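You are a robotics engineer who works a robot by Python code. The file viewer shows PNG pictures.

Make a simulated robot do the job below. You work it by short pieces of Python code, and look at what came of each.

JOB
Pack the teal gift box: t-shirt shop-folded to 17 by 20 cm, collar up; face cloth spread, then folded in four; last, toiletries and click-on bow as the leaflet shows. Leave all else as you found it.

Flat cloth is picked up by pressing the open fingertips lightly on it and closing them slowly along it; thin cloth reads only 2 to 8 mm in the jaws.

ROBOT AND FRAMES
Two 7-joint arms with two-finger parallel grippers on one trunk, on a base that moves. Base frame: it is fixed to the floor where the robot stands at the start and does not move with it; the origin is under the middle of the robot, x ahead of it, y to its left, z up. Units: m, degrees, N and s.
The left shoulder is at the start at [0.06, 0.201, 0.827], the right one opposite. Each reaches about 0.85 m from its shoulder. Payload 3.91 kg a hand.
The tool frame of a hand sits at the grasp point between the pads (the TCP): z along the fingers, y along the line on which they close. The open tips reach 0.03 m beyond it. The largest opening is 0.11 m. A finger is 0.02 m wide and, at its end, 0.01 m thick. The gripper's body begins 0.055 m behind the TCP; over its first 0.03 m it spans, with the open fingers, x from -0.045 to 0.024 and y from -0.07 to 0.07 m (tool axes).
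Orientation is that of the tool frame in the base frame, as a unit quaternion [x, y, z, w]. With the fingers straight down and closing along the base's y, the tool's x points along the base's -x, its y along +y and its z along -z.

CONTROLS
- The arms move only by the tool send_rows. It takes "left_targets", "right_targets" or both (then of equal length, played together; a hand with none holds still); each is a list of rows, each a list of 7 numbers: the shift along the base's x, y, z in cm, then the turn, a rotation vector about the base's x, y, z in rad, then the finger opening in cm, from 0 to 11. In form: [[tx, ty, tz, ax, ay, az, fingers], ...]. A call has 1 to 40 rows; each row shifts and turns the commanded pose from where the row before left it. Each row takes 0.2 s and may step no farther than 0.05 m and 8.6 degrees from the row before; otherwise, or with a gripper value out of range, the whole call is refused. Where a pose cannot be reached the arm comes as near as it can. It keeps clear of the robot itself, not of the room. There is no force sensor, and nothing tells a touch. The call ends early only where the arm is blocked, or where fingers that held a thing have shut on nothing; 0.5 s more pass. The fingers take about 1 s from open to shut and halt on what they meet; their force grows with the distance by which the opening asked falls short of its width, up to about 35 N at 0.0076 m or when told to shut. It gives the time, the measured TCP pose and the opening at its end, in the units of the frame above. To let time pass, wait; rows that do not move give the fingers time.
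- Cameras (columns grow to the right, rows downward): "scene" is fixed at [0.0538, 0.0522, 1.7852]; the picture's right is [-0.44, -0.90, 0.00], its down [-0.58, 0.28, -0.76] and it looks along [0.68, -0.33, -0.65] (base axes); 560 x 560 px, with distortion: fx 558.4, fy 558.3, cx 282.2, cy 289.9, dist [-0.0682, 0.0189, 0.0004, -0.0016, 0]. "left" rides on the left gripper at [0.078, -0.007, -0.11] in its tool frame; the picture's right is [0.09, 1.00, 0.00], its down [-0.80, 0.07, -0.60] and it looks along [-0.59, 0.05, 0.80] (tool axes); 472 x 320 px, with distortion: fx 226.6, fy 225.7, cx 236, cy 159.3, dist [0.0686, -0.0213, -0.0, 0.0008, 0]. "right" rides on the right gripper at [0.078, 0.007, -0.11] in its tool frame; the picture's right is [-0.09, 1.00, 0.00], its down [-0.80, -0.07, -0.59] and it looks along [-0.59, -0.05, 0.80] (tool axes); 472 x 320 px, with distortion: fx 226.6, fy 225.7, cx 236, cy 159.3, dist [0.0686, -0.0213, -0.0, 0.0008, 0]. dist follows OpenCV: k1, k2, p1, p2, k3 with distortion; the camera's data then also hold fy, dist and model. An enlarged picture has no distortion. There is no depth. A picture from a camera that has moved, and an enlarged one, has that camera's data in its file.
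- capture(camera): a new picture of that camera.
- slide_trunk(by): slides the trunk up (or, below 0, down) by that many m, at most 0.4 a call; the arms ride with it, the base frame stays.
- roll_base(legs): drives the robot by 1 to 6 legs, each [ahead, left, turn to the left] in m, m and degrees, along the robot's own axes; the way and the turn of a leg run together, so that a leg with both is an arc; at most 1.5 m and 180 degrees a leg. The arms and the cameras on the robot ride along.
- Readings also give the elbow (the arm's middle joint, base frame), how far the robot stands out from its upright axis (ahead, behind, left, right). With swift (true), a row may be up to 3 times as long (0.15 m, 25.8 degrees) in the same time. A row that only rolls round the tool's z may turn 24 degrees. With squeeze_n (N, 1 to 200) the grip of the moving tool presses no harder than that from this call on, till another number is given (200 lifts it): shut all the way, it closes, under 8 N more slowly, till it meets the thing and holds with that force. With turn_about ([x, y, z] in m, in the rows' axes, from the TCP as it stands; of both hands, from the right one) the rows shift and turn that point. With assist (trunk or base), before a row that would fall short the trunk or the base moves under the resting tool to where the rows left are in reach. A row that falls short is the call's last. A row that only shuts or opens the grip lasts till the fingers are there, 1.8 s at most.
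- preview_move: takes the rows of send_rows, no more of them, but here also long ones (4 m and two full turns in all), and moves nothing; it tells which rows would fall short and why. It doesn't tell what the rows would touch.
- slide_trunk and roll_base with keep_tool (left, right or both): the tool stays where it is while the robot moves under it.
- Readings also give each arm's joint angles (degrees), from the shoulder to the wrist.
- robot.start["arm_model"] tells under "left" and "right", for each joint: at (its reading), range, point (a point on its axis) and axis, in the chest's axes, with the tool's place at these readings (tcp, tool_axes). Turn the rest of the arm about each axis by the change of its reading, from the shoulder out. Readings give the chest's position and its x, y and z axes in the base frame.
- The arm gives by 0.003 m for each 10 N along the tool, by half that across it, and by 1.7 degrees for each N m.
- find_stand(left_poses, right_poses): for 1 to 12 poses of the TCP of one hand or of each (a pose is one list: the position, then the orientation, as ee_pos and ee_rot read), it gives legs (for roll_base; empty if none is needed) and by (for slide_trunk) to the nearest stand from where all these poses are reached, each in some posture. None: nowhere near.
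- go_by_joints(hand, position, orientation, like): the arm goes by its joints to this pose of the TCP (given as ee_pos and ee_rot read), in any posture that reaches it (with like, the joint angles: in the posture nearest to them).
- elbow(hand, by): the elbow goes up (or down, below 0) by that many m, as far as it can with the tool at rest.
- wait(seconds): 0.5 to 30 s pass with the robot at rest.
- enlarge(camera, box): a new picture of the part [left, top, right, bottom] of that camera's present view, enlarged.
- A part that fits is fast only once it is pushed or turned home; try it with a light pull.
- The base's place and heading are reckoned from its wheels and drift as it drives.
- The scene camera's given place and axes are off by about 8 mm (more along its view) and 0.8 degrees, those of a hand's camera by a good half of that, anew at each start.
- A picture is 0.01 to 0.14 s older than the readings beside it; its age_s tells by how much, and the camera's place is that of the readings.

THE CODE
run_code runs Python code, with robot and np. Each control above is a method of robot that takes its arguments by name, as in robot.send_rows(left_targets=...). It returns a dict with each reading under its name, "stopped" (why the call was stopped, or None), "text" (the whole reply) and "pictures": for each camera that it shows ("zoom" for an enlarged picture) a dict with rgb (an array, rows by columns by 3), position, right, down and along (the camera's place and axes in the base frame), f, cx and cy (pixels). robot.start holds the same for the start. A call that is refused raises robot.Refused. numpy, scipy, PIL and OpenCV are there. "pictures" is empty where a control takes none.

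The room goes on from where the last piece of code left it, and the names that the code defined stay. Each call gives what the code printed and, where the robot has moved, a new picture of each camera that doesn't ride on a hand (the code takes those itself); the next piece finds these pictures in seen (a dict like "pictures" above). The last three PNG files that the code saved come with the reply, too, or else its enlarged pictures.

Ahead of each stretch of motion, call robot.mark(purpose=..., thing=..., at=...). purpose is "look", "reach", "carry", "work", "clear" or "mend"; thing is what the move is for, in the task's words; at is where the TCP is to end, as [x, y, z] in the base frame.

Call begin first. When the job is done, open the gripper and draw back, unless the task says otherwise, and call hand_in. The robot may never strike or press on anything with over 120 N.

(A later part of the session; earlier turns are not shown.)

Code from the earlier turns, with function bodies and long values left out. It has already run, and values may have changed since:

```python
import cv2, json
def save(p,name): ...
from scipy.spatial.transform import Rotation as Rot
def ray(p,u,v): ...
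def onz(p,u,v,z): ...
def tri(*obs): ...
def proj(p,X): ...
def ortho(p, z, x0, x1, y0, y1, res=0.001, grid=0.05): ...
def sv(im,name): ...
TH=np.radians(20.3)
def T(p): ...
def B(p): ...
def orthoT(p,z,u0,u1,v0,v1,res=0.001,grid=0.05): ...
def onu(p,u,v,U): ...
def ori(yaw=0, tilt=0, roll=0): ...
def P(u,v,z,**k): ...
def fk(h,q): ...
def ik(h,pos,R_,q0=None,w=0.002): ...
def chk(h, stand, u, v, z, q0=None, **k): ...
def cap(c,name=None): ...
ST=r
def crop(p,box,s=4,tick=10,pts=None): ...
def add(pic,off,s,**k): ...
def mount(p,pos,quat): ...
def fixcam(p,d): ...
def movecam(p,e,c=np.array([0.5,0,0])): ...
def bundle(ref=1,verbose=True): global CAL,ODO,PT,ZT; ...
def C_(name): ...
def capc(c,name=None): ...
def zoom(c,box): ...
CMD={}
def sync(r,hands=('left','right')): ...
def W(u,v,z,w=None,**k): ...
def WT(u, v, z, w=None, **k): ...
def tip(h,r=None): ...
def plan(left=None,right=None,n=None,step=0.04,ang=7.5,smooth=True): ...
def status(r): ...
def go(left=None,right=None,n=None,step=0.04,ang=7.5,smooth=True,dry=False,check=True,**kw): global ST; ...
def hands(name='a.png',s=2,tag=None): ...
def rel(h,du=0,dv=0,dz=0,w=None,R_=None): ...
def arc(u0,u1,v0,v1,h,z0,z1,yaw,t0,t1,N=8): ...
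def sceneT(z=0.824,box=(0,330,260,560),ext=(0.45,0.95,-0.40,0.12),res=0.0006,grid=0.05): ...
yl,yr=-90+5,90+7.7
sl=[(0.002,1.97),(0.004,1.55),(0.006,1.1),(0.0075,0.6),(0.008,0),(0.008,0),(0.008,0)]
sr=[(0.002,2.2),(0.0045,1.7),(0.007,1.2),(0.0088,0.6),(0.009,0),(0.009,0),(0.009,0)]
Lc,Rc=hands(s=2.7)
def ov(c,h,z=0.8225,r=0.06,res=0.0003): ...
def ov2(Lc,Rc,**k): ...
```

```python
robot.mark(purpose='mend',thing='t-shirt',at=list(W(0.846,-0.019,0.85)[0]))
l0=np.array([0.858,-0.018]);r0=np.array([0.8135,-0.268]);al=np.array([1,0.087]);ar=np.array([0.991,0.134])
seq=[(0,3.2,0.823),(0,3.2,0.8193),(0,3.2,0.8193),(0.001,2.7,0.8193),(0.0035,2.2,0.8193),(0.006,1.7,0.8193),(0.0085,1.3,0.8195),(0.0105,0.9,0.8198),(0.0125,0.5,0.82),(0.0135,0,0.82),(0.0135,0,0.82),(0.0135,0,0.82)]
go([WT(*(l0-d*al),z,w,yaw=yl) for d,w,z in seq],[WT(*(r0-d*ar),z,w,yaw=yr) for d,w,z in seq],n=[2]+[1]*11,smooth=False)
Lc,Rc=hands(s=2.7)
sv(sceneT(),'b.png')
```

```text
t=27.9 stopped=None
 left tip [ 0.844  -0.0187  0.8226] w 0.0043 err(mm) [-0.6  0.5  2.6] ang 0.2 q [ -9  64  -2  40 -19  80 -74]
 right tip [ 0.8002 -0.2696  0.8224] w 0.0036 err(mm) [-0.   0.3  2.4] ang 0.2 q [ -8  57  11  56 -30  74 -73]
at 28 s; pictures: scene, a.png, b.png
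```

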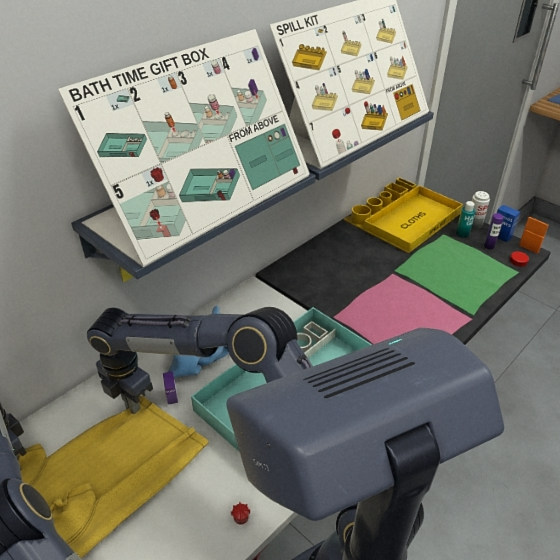

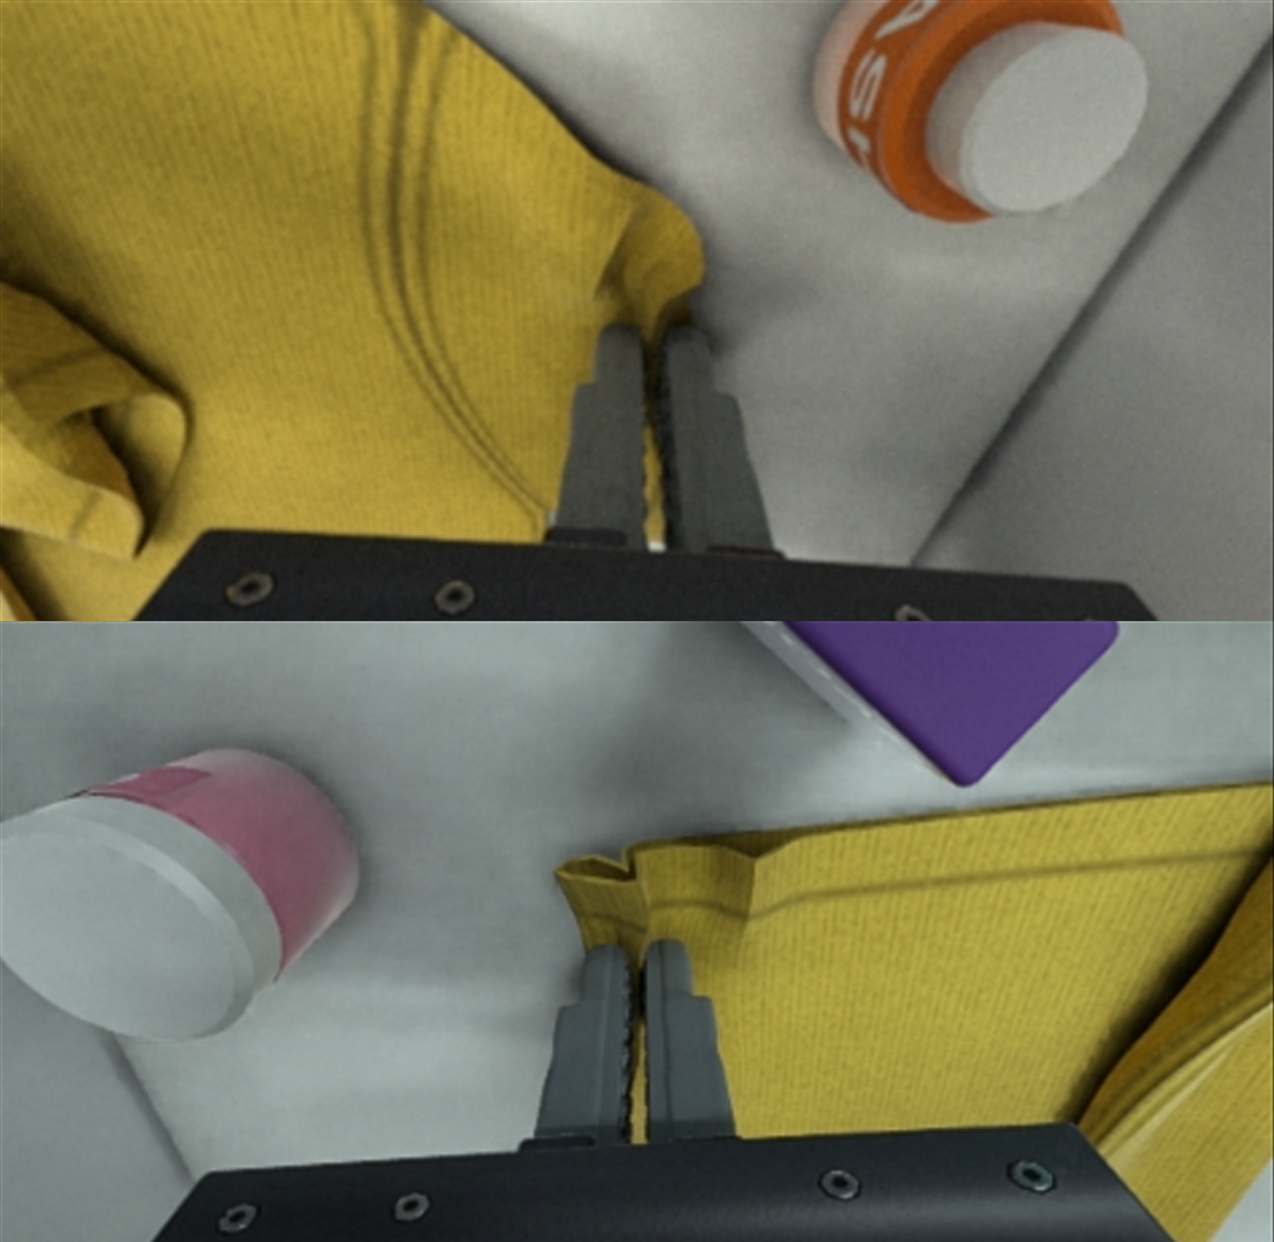

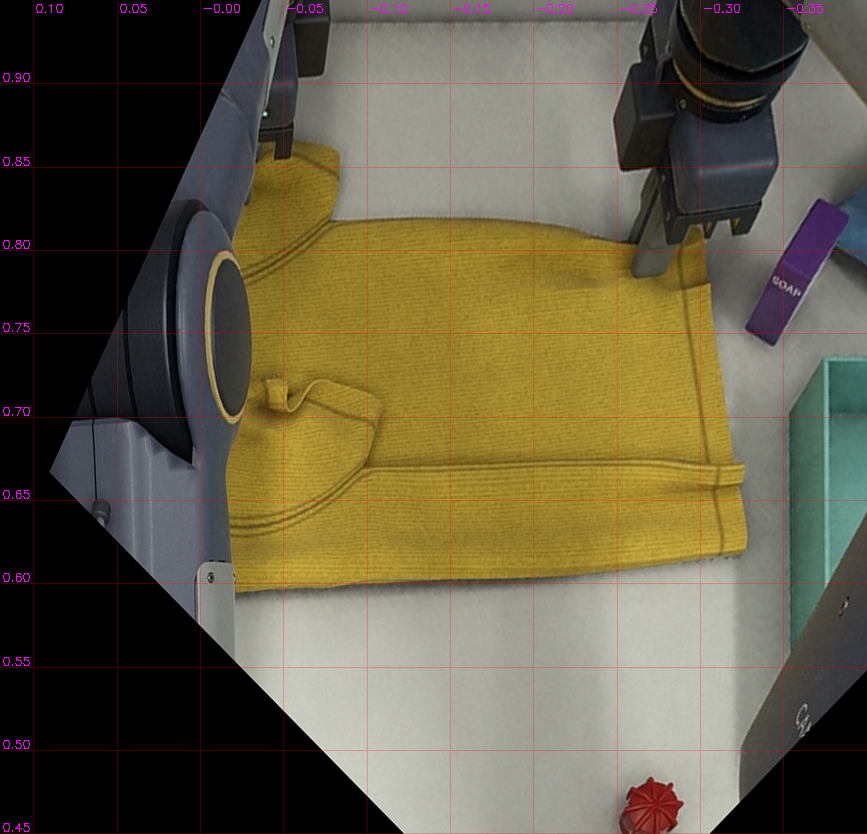

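```python
lw=arc(0.8445,0.689,-0.019,-0.031,0.058,0.8225,0.841,yl,0,40)
rw=arc(0.800,0.760,-0.2697,-0.275,0.016,0.8225,0.835,yr,0,40)
robot.mark(purpose='work',thing='t-shirt',at=list(lw[-1][0]))
go(lw,rw,n=[2]*8)
Lc,Rc=hands(s=2.7)
sv(sceneT(),'b.png')
sv(np.hstack([orthoT(Lc,0.825,0.55,0.9,-0.36,0.12,res=0.0007),orthoT(Rc,0.825,0.55,0.9,-0.40,0.0,res=0.0007)]),'c.png')
```

```text
t=31.6 stopped=None
 left tip [ 0.6864 -0.031   0.8421] w 0.0042 err(mm) [-2.6 -0.1  1.1] ang 0.4 q [-64  42 -61 124 -68  -7   0]
 right tip [ 0.7593 -0.2754  0.8349] w 0.0034 err(mm) [-0.7 -0.3 -0.1] ang 0.1 q [-34  38 -22 108 -83  15  -7]
at 32 s; pictures: scene, a.png, b.png, c.png
```

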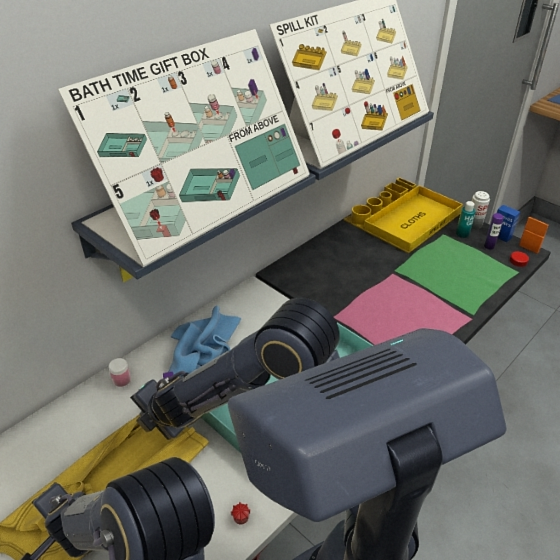

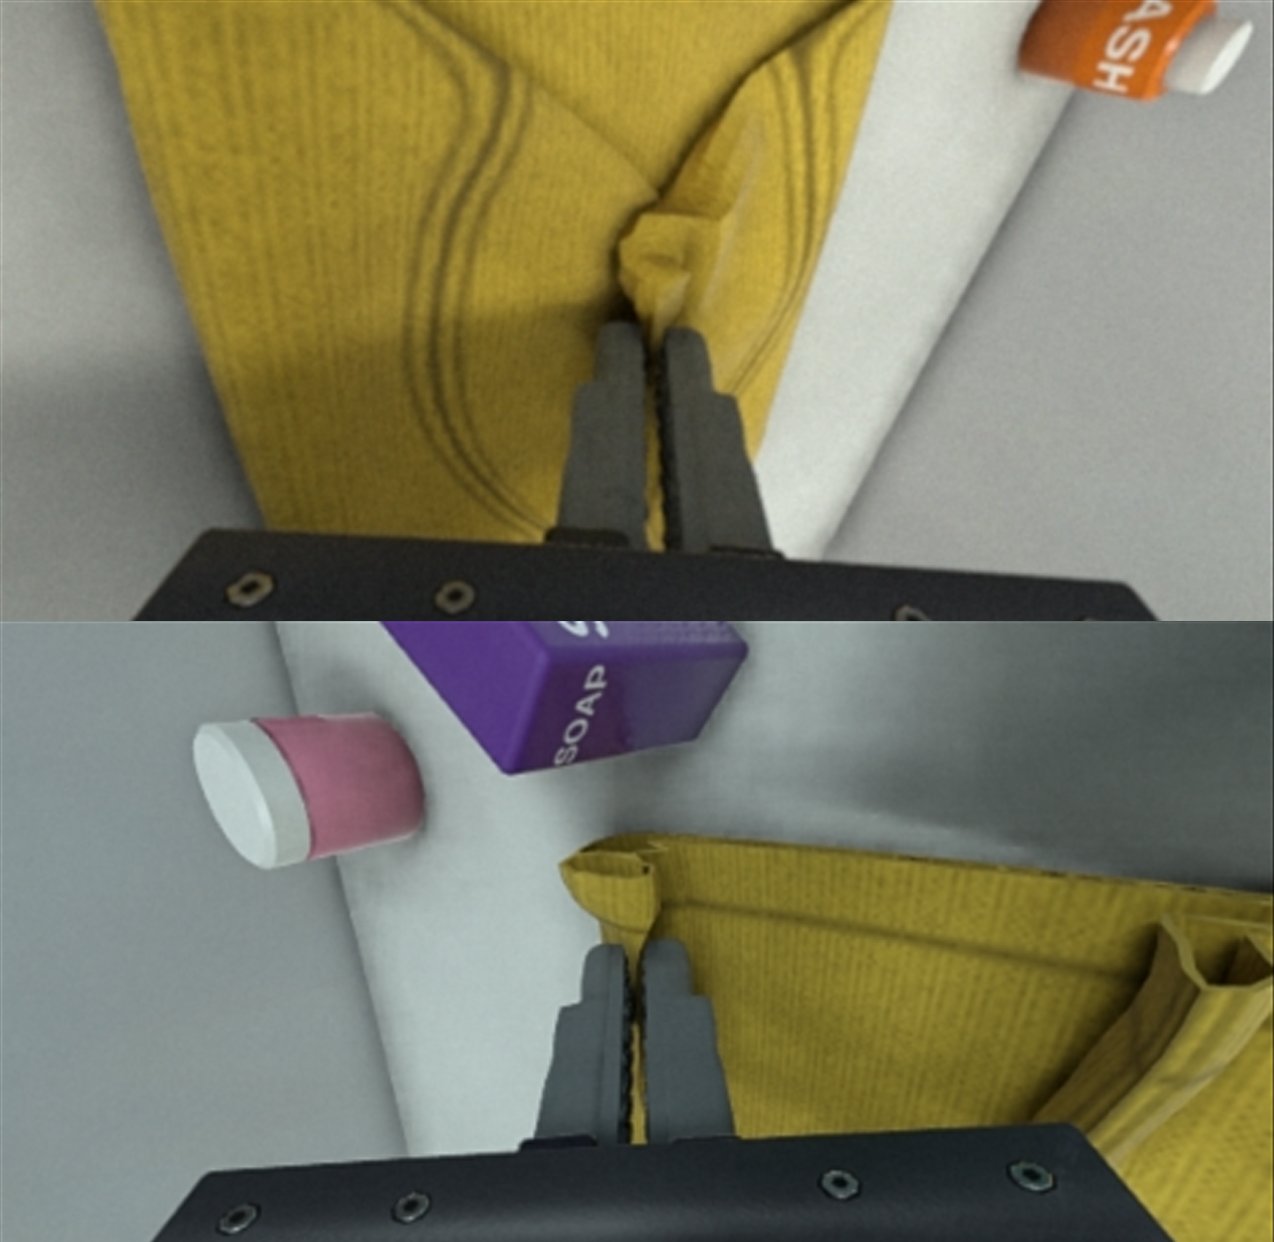

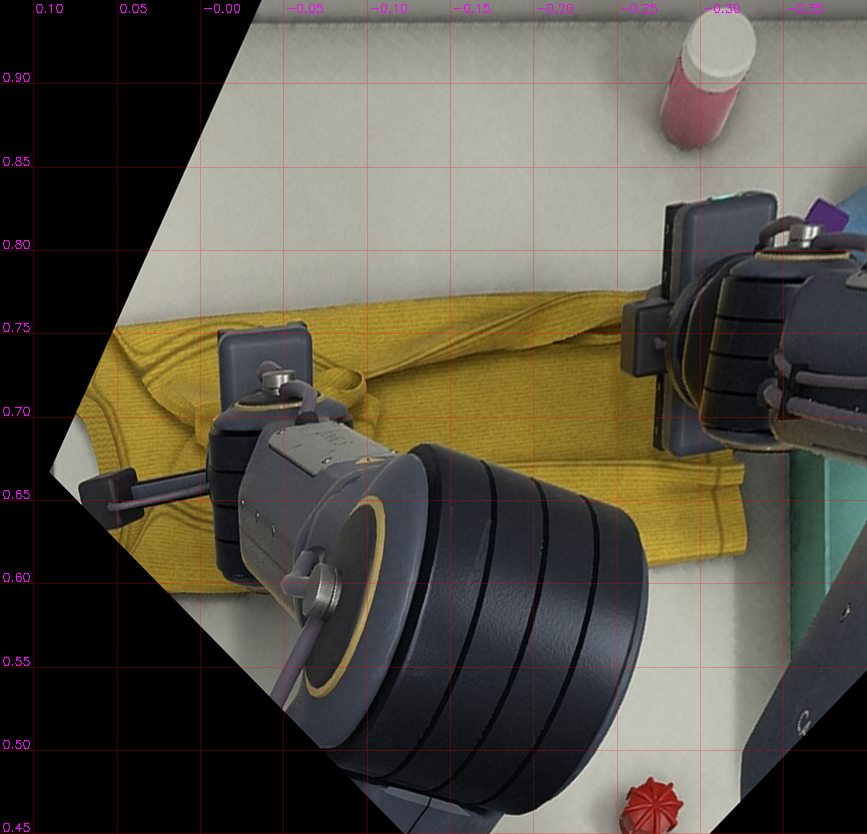

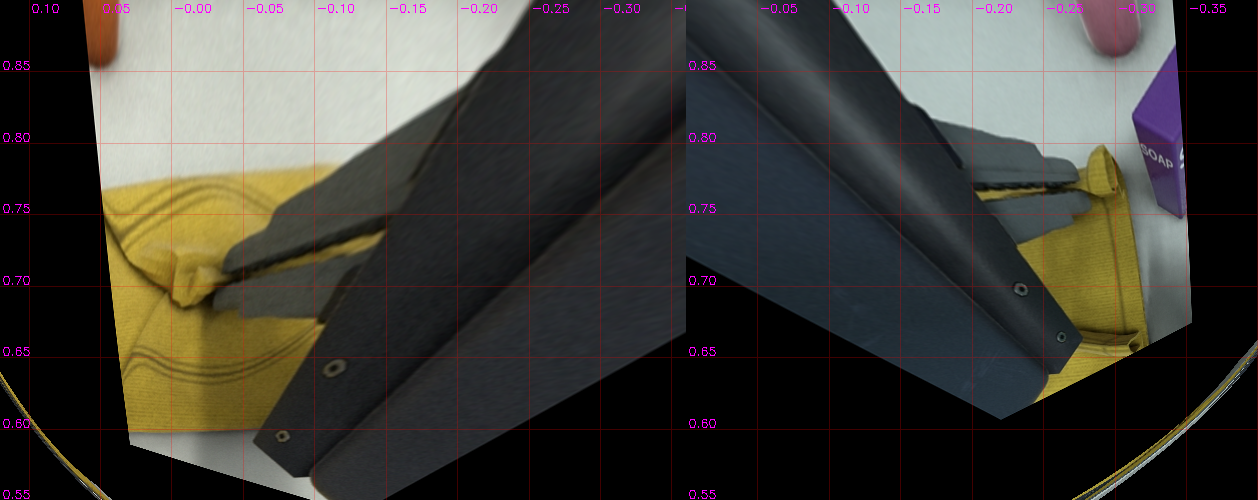

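```python
lw=[WT(0.683,-0.031,0.842,0,yaw=yl,tilt=40),WT(0.680,-0.031,0.847,2.2,yaw=yl,tilt=36),WT(0.662,-0.029,0.872,3.0,yaw=yl,tilt=26),WT(0.672,0.01,0.93,9,yaw=-87,tilt=0)]
rw=[WT(0.746,-0.277,0.836,0,yaw=yr,tilt=40),WT(0.742,-0.277,0.842,2.2,yaw=yr,tilt=36),WT(0.722,-0.278,0.868,3.0,yaw=yr,tilt=26),WT(0.695,-0.25,0.93,9,yaw=94,tilt=0)]
robot.mark(purpose='clear',thing='t-shirt',at=list(lw[-1][0]))
go(lw,rw,n=[2,3,2,4])
Lc,Rc=hands(s=2.7)
sv(sceneT(),'b.png')
sv(np.hstack([orthoT(Lc,0.825,0.55,0.85,-0.30,0.12,res=0.0006),orthoT(Rc,0.825,0.55,0.85,-0.36,0.0,res=0.0006)]),'c.png')
```

```text
t=34.5 stopped=None
 left tip [0.6696 0.0108 0.931 ] w 0.0904 err(mm) [-2.3  0.8  1. ] ang 0.1 q [-16  26  -6  86 -18  73 -70]
 right tip [ 0.6943 -0.2493  0.9303] w 0.0904 err(mm) [-0.7  0.8  0.3] ang 0.2 q [-17  36   9  76 -24  78 -62]
at 34 s; pictures: scene, a.png, b.png, c.png
```

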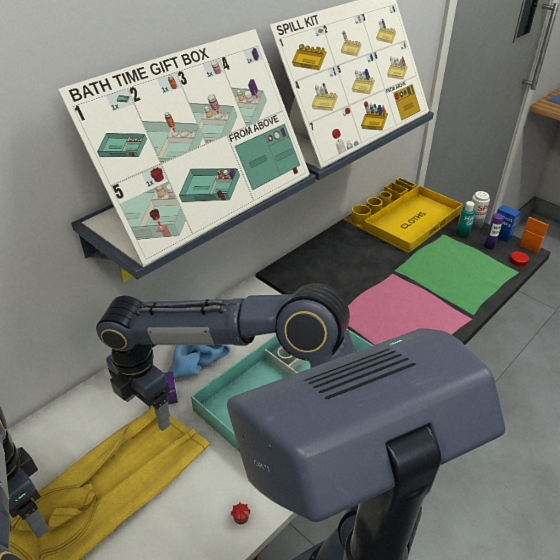

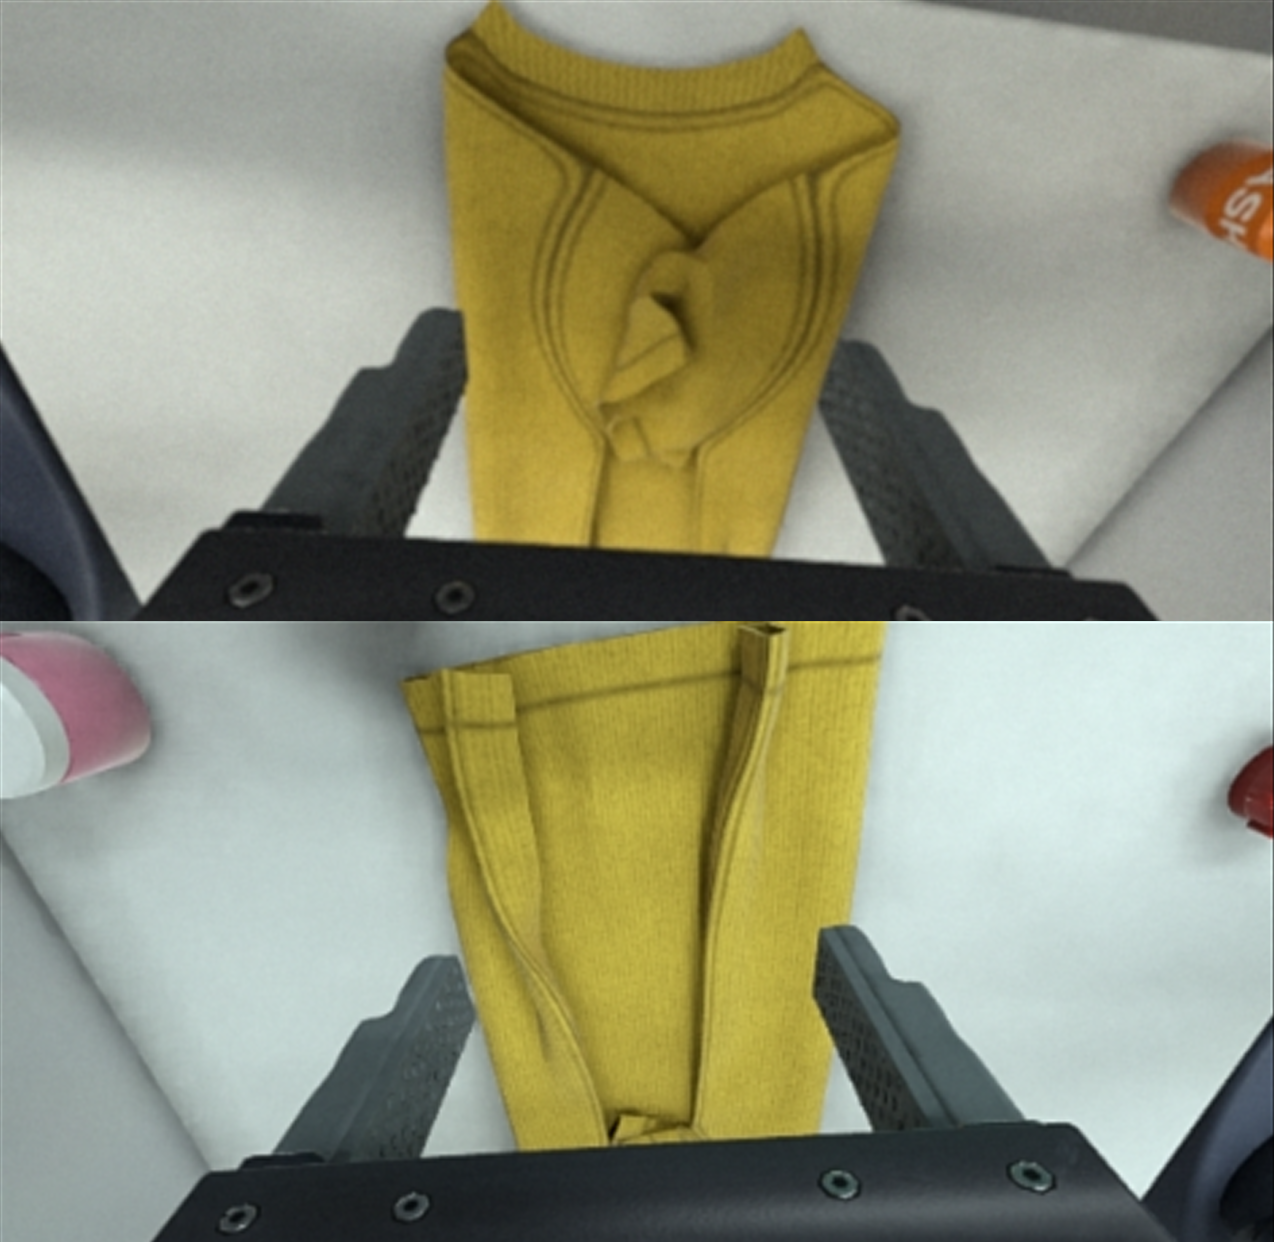

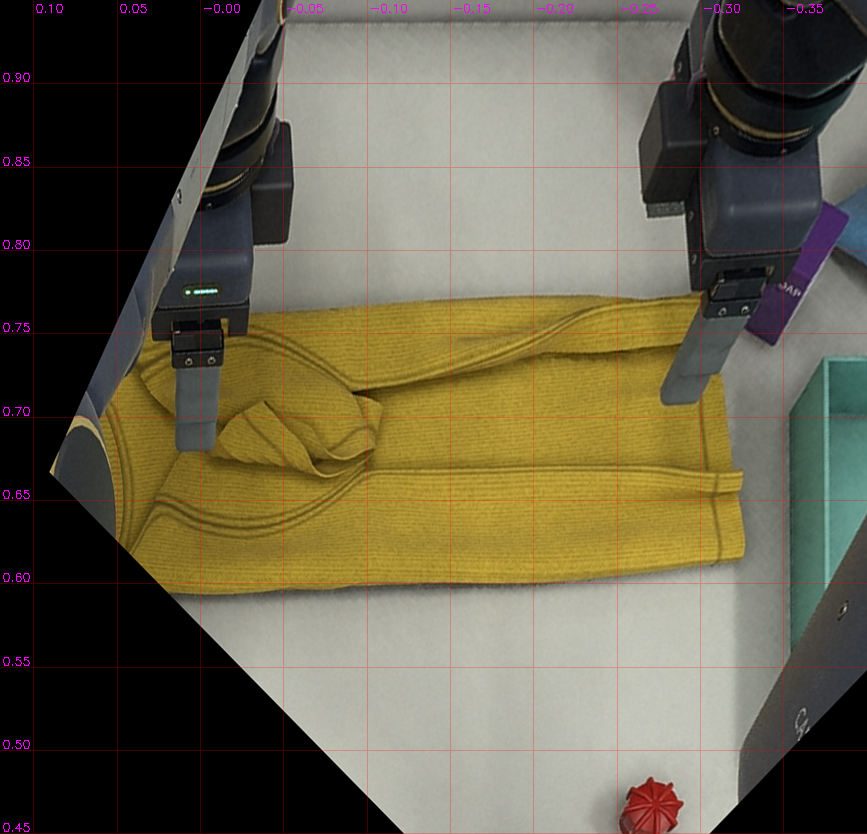

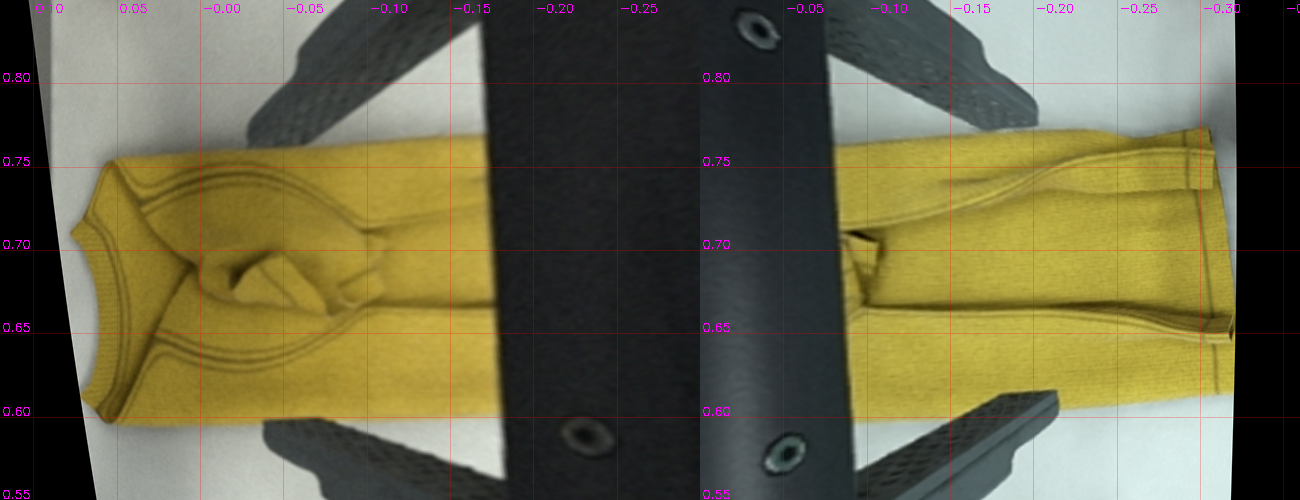

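```python
c0=np.array([0.684,-0.119]);c1=np.array([0.610,-0.143]);ROT=87.1
def rigid(p,s):
    th=np.radians(ROT*s);Rm=np.array([[np.cos(th),-np.sin(th)],[np.sin(th),np.cos(th)]])
    c=c0+np.array([(c1[0]-c0[0])*np.sin(s*np.pi/2),(c1[1]-c0[1])*max(0,(s-0.4)/0.6)**2+0.006*np.sin(np.pi*min(1,s/0.7))])
    return c+(np.array(p)-c0)@Rm.T
outline=np.array([[0.612,0.073],[0.711,0.078],[0.755,0.054],[0.774,-0.306],[0.614,-0.321],[0.596,0.056]])
outl=np.vstack([np.linspace(outline[i],outline[(i+1)%6],30) for i in range(6)])
allp=np.vstack([rigid(outl,s) for s in np.linspace(0,1,60)])
for n,p,r_ in[('bow',(0.4594,-0.266),0.018),('soap',(0.757,-0.328),0),('jar',(0.887,-0.297),0.021),('bottle',(0.885,0.06),0.017)]:print(n,np.linalg.norm(allp-p,axis=1).min()-r_)
print(allp.min(0),allp.max(0),np.round(rigid(outline,1),3))
pl=np.array([0.677,0.004]);pr=np.array([0.701,-0.268]);yl0,yr0=-87.1,92.9
lw=[WT(*pl,0.84,10.8,yaw=yl0),WT(*pl,0.8230,10.8,yaw=yl0)];rw=[WT(*pr,0.84,3.4,yaw=yr0),WT(*pr,0.8207,3.4,yaw=yr0)]
ss=np.linspace(0,1,23)[1:];ss=0.5*ss+0.5*(1-np.cos(np.pi*ss))/2
lw2=[WT(*rigid(pl,s),0.8230,yaw=yl0+ROT*s) for s in ss];rw2=[WT(*rigid(pr,s),0.8207,yaw=yr0+ROT*s) for s in ss]
go(lw+lw2,rw+rw2,n=[3,2]+[1]*22,dry=True)
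```

```text
bow 0.025967690737666593
soap 0.020453188919574053
jar 0.06821510855474958
bottle 0.11313838787997953
[ 0.40765413 -0.32806125] [0.8271085  0.08278583] [[ 0.415 -0.205]
 [ 0.415 -0.106]
 [ 0.441 -0.063]
 [ 0.801 -0.063]
 [ 0.808 -0.223]
 [ 0.431 -0.222]]
27 rows; every row is in reach
at 34 s; pictures: scene
```

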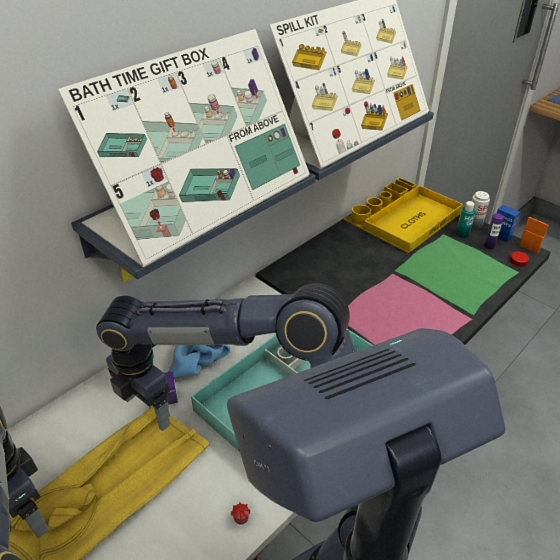

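```python
def syncp(hs=('left','right')):
    for h in hs: CMD[h][0]=np.array(ST[h+'_ee_pos'],float)
syncp()
robot.mark(purpose='reach',thing='t-shirt',at=list(lw[-1][0]))
go(lw,rw,n=[3,2])
Lc,Rc=hands(s=2)
```

```text
t=36.7 stopped=None
 left tip [0.6774 0.0034 0.8245] w 0.1084 err(mm) [ 0.5 -0.5  1.5] ang 0.3 q [-13  35  -6  93 -20  57 -68]
 right tip [ 0.7022 -0.2684  0.8238] w 0.0335 err(mm) [ 1.  -0.3  3.1] ang 0.4 q [-12  42   6  85 -27  61 -61]
at 37 s; pictures: scene, a.png
```

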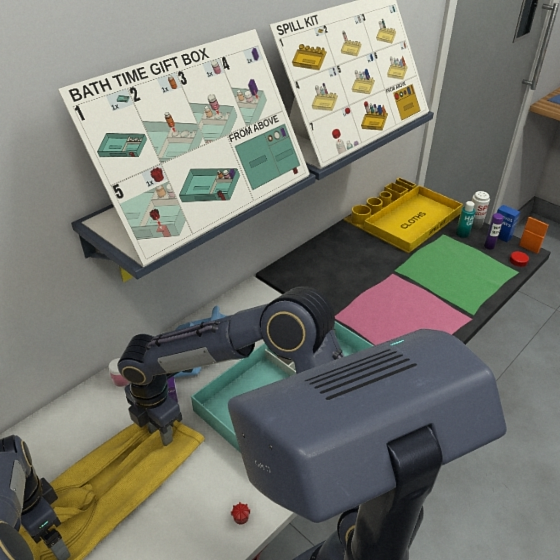

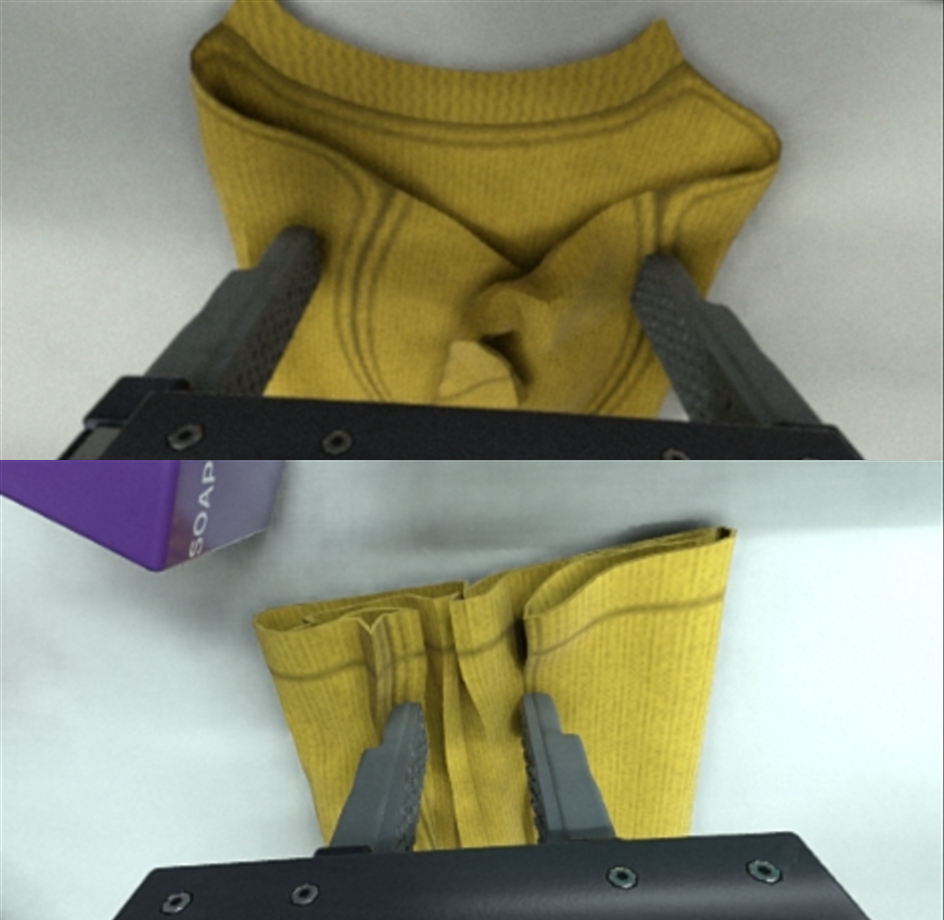

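```python
sv(np.hstack([orthoT(Lc,0.825,0.55,0.85,-0.10,0.12,res=0.0005),orthoT(Rc,0.825,0.55,0.85,-0.36,-0.12,res=0.0005)]),'c.png')
sv(sceneT(),'b.png')
```

```text
at 37 s; pictures: c.png, b.png
```

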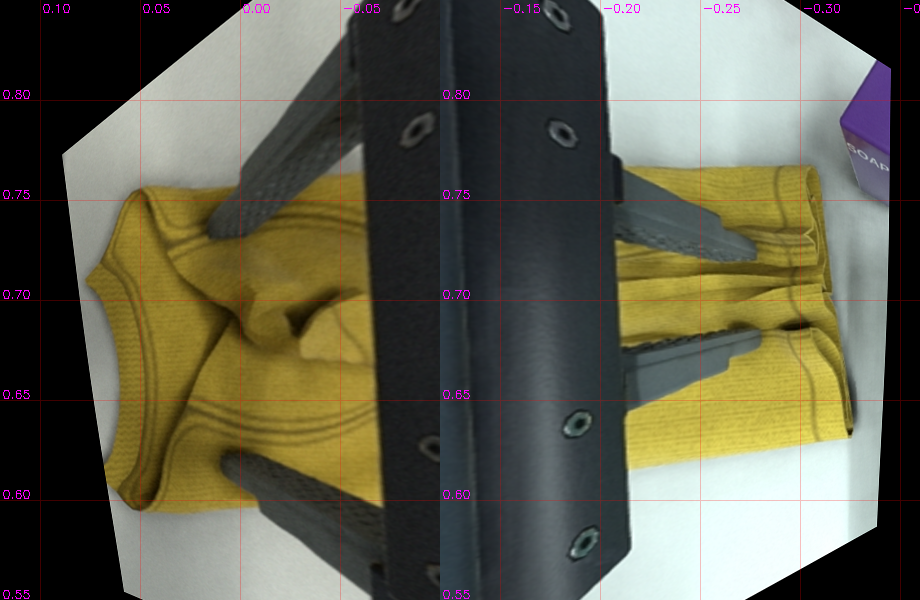

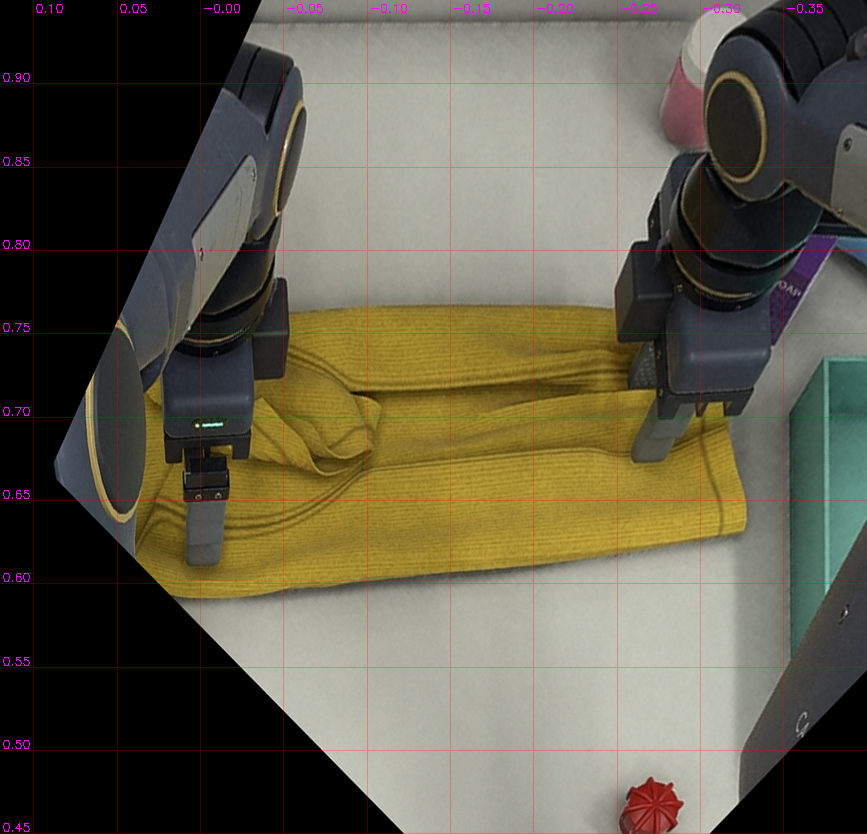

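```python
pr=np.array([0.697,-0.268]);zl,zr=0.8228,0.8218
robot.mark(purpose='mend',thing='t-shirt',at=list(WT(*pr,zr,yaw=yr0)[0]))
go(None,[WT(*pr,zr,6.3,yaw=yr0),WT(*pr,zr,6.3,yaw=yr0)],n=[5,1],smooth=False)
Lc,Rc=hands(s=2)
sv(orthoT(Rc,0.825,0.55,0.85,-0.36,-0.12,res=0.0005),'c.png')
sv(sceneT(),'b.png')
```

```text
t=39.4 stopped=None
 left tip [0.6772 0.0036 0.8244] w 0.1084 err(mm) [ 0.2 -0.3  1.4] ang 0.1 q [-13  35  -6  93 -19  57 -68]
 right tip [ 0.6984 -0.2689  0.8241] w 0.0630 err(mm) [ 1.3 -0.8  2.3] ang 0.4 q [-12  42   6  86 -27  61 -61]
at 39 s; pictures: scene, a.png, c.png, b.png
```

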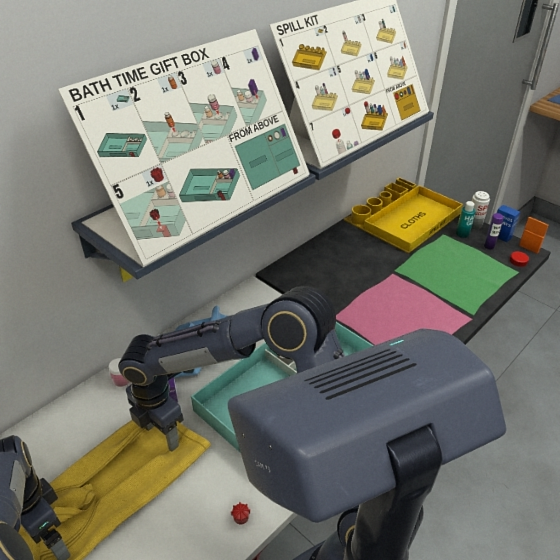

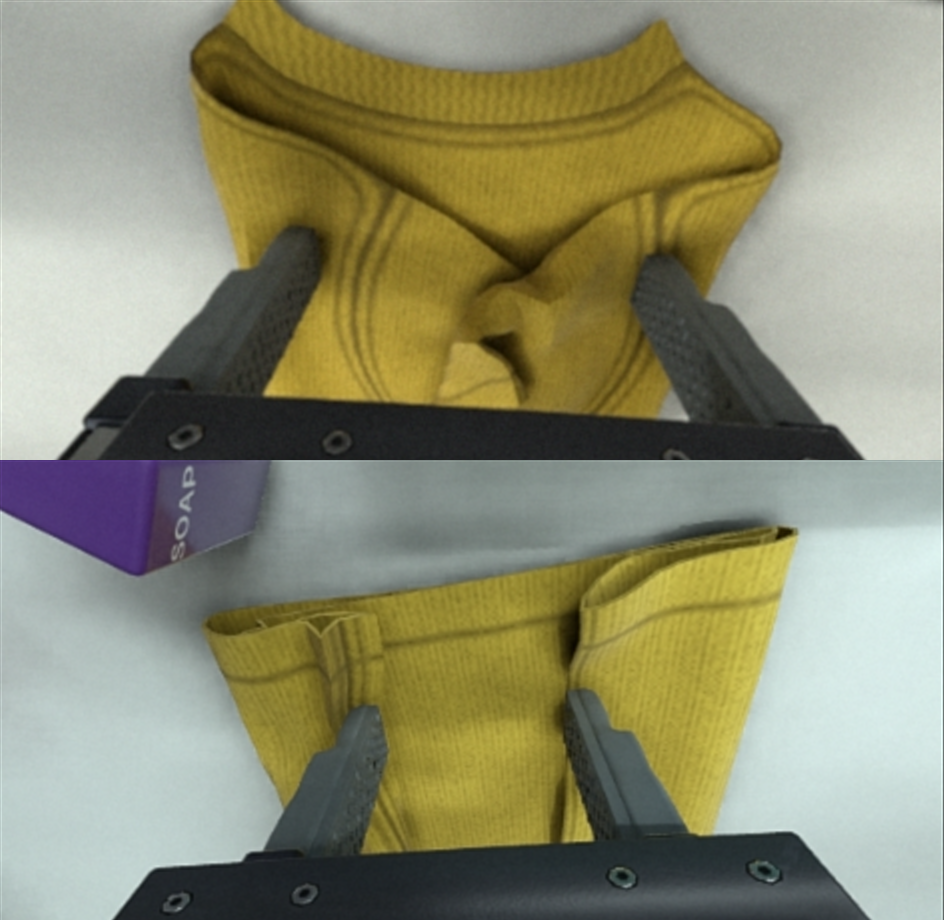

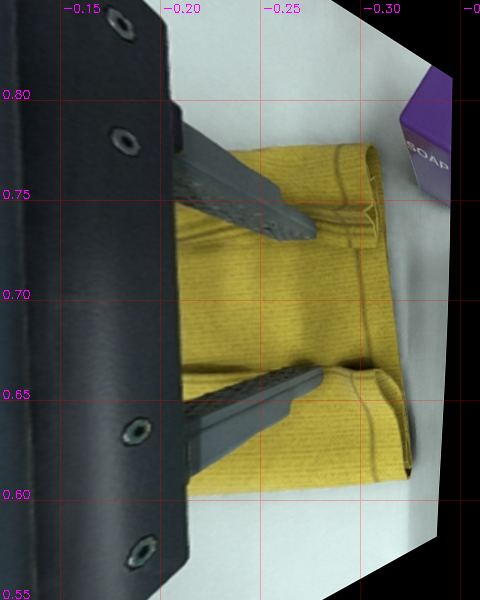

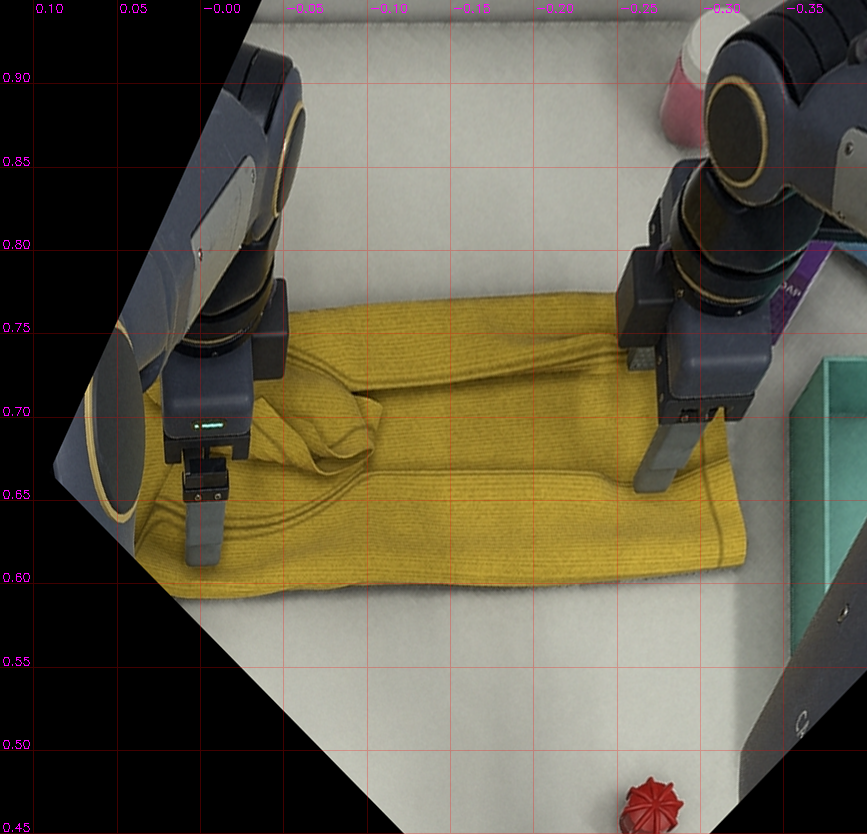

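```python
lw2=[WT(*rigid(pl,s),0.8226,yaw=yl0+ROT*s) for s in ss];rw2=[WT(*rigid(pr,s),0.8218,yaw=yr0+ROT*s) for s in ss]
robot.mark(purpose='work',thing='t-shirt',at=list(lw2[-1][0]))
go(lw2[:9],rw2[:9],n=[1]*9,smooth=False)
Lc,Rc=hands(s=2)
sv(sceneT(ext=(0.38,0.9,-0.40,0.12)),'b.png')
```

```text
t=41.7 stopped=None
 left tip [ 0.5697 -0.0145  0.8244] w 0.1084 err(mm) [ 1.2 -0.3  1.8] ang 0.2 q [-26  23 -14 116 -19  48 -28]
 right tip [ 0.7357 -0.2315  0.824 ] w 0.0631 err(mm) [ 0.7 -1.3  2.2] ang 0.4 q [-10  50  14  73 -32  68 -91]
at 42 s; pictures: scene, a.png, b.png
```

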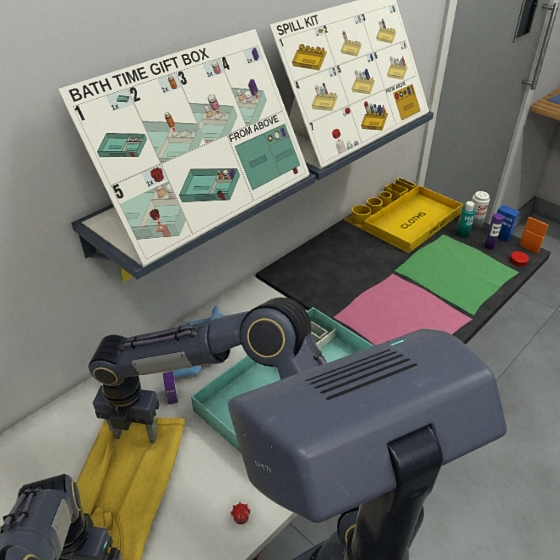

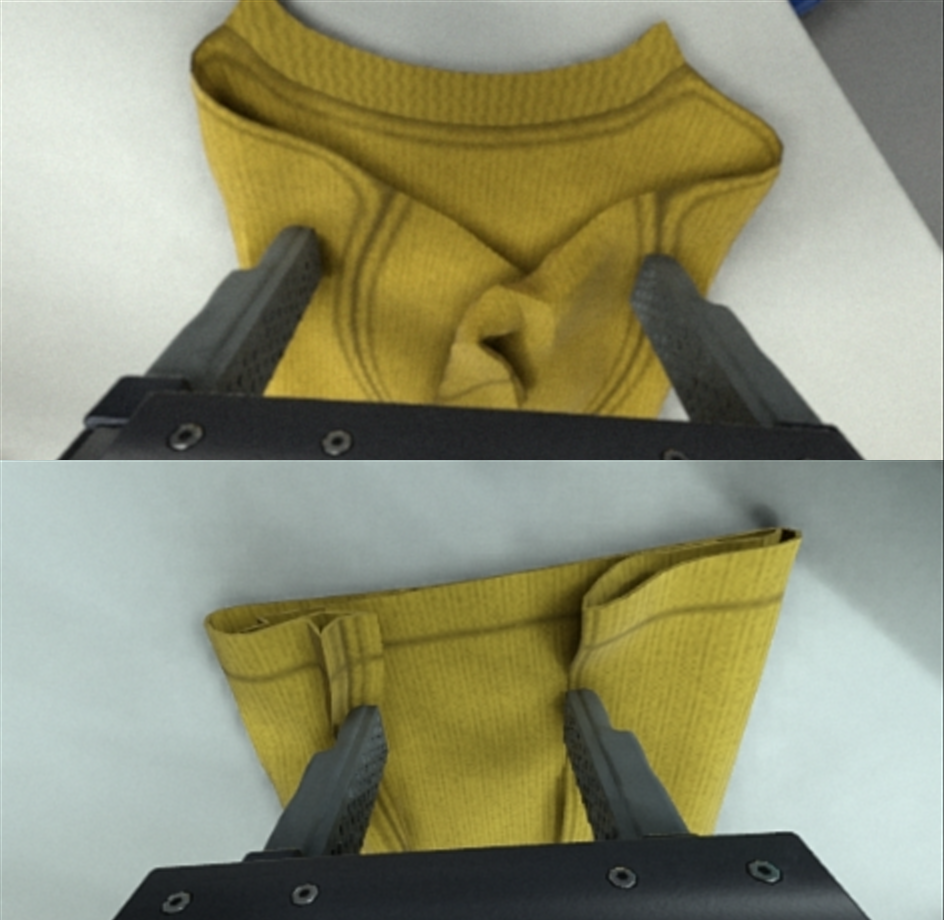

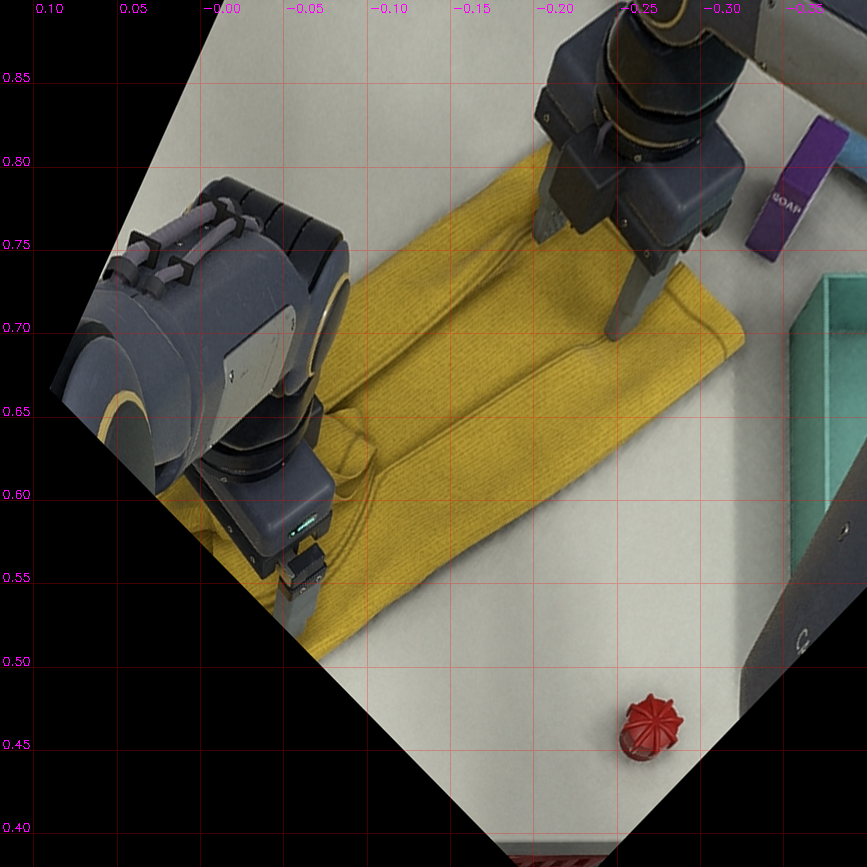

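```python
go(lw2[9:],rw2[9:],n=[1]*13,smooth=False)
Lc,Rc=hands(s=2)
sv(sceneT(ext=(0.38,0.9,-0.40,0.12)),'b.png')
sv(np.vstack([orthoT(Rc,0.825,0.65,0.85,-0.28,0.0,res=0.0005),orthoT(Lc,0.825,0.38,0.60,-0.28,0.0,res=0.0005)]),'c.png')
```

```text
t=44.9 stopped=None
 left tip [ 0.4873 -0.1445  0.8243] w 0.1084 err(mm) [ 0.5 -0.8  1.7] ang 0.2 q [-57  28 -21 121  -9  44  44]
 right tip [ 0.7608 -0.1389  0.824 ] w 0.0630 err(mm) [ 1.2 -1.4  2.2] ang 0.4 q [ -16   64   24   56  -40   77 -137]
at 45 s; pictures: scene, a.png, b.png, c.png
```

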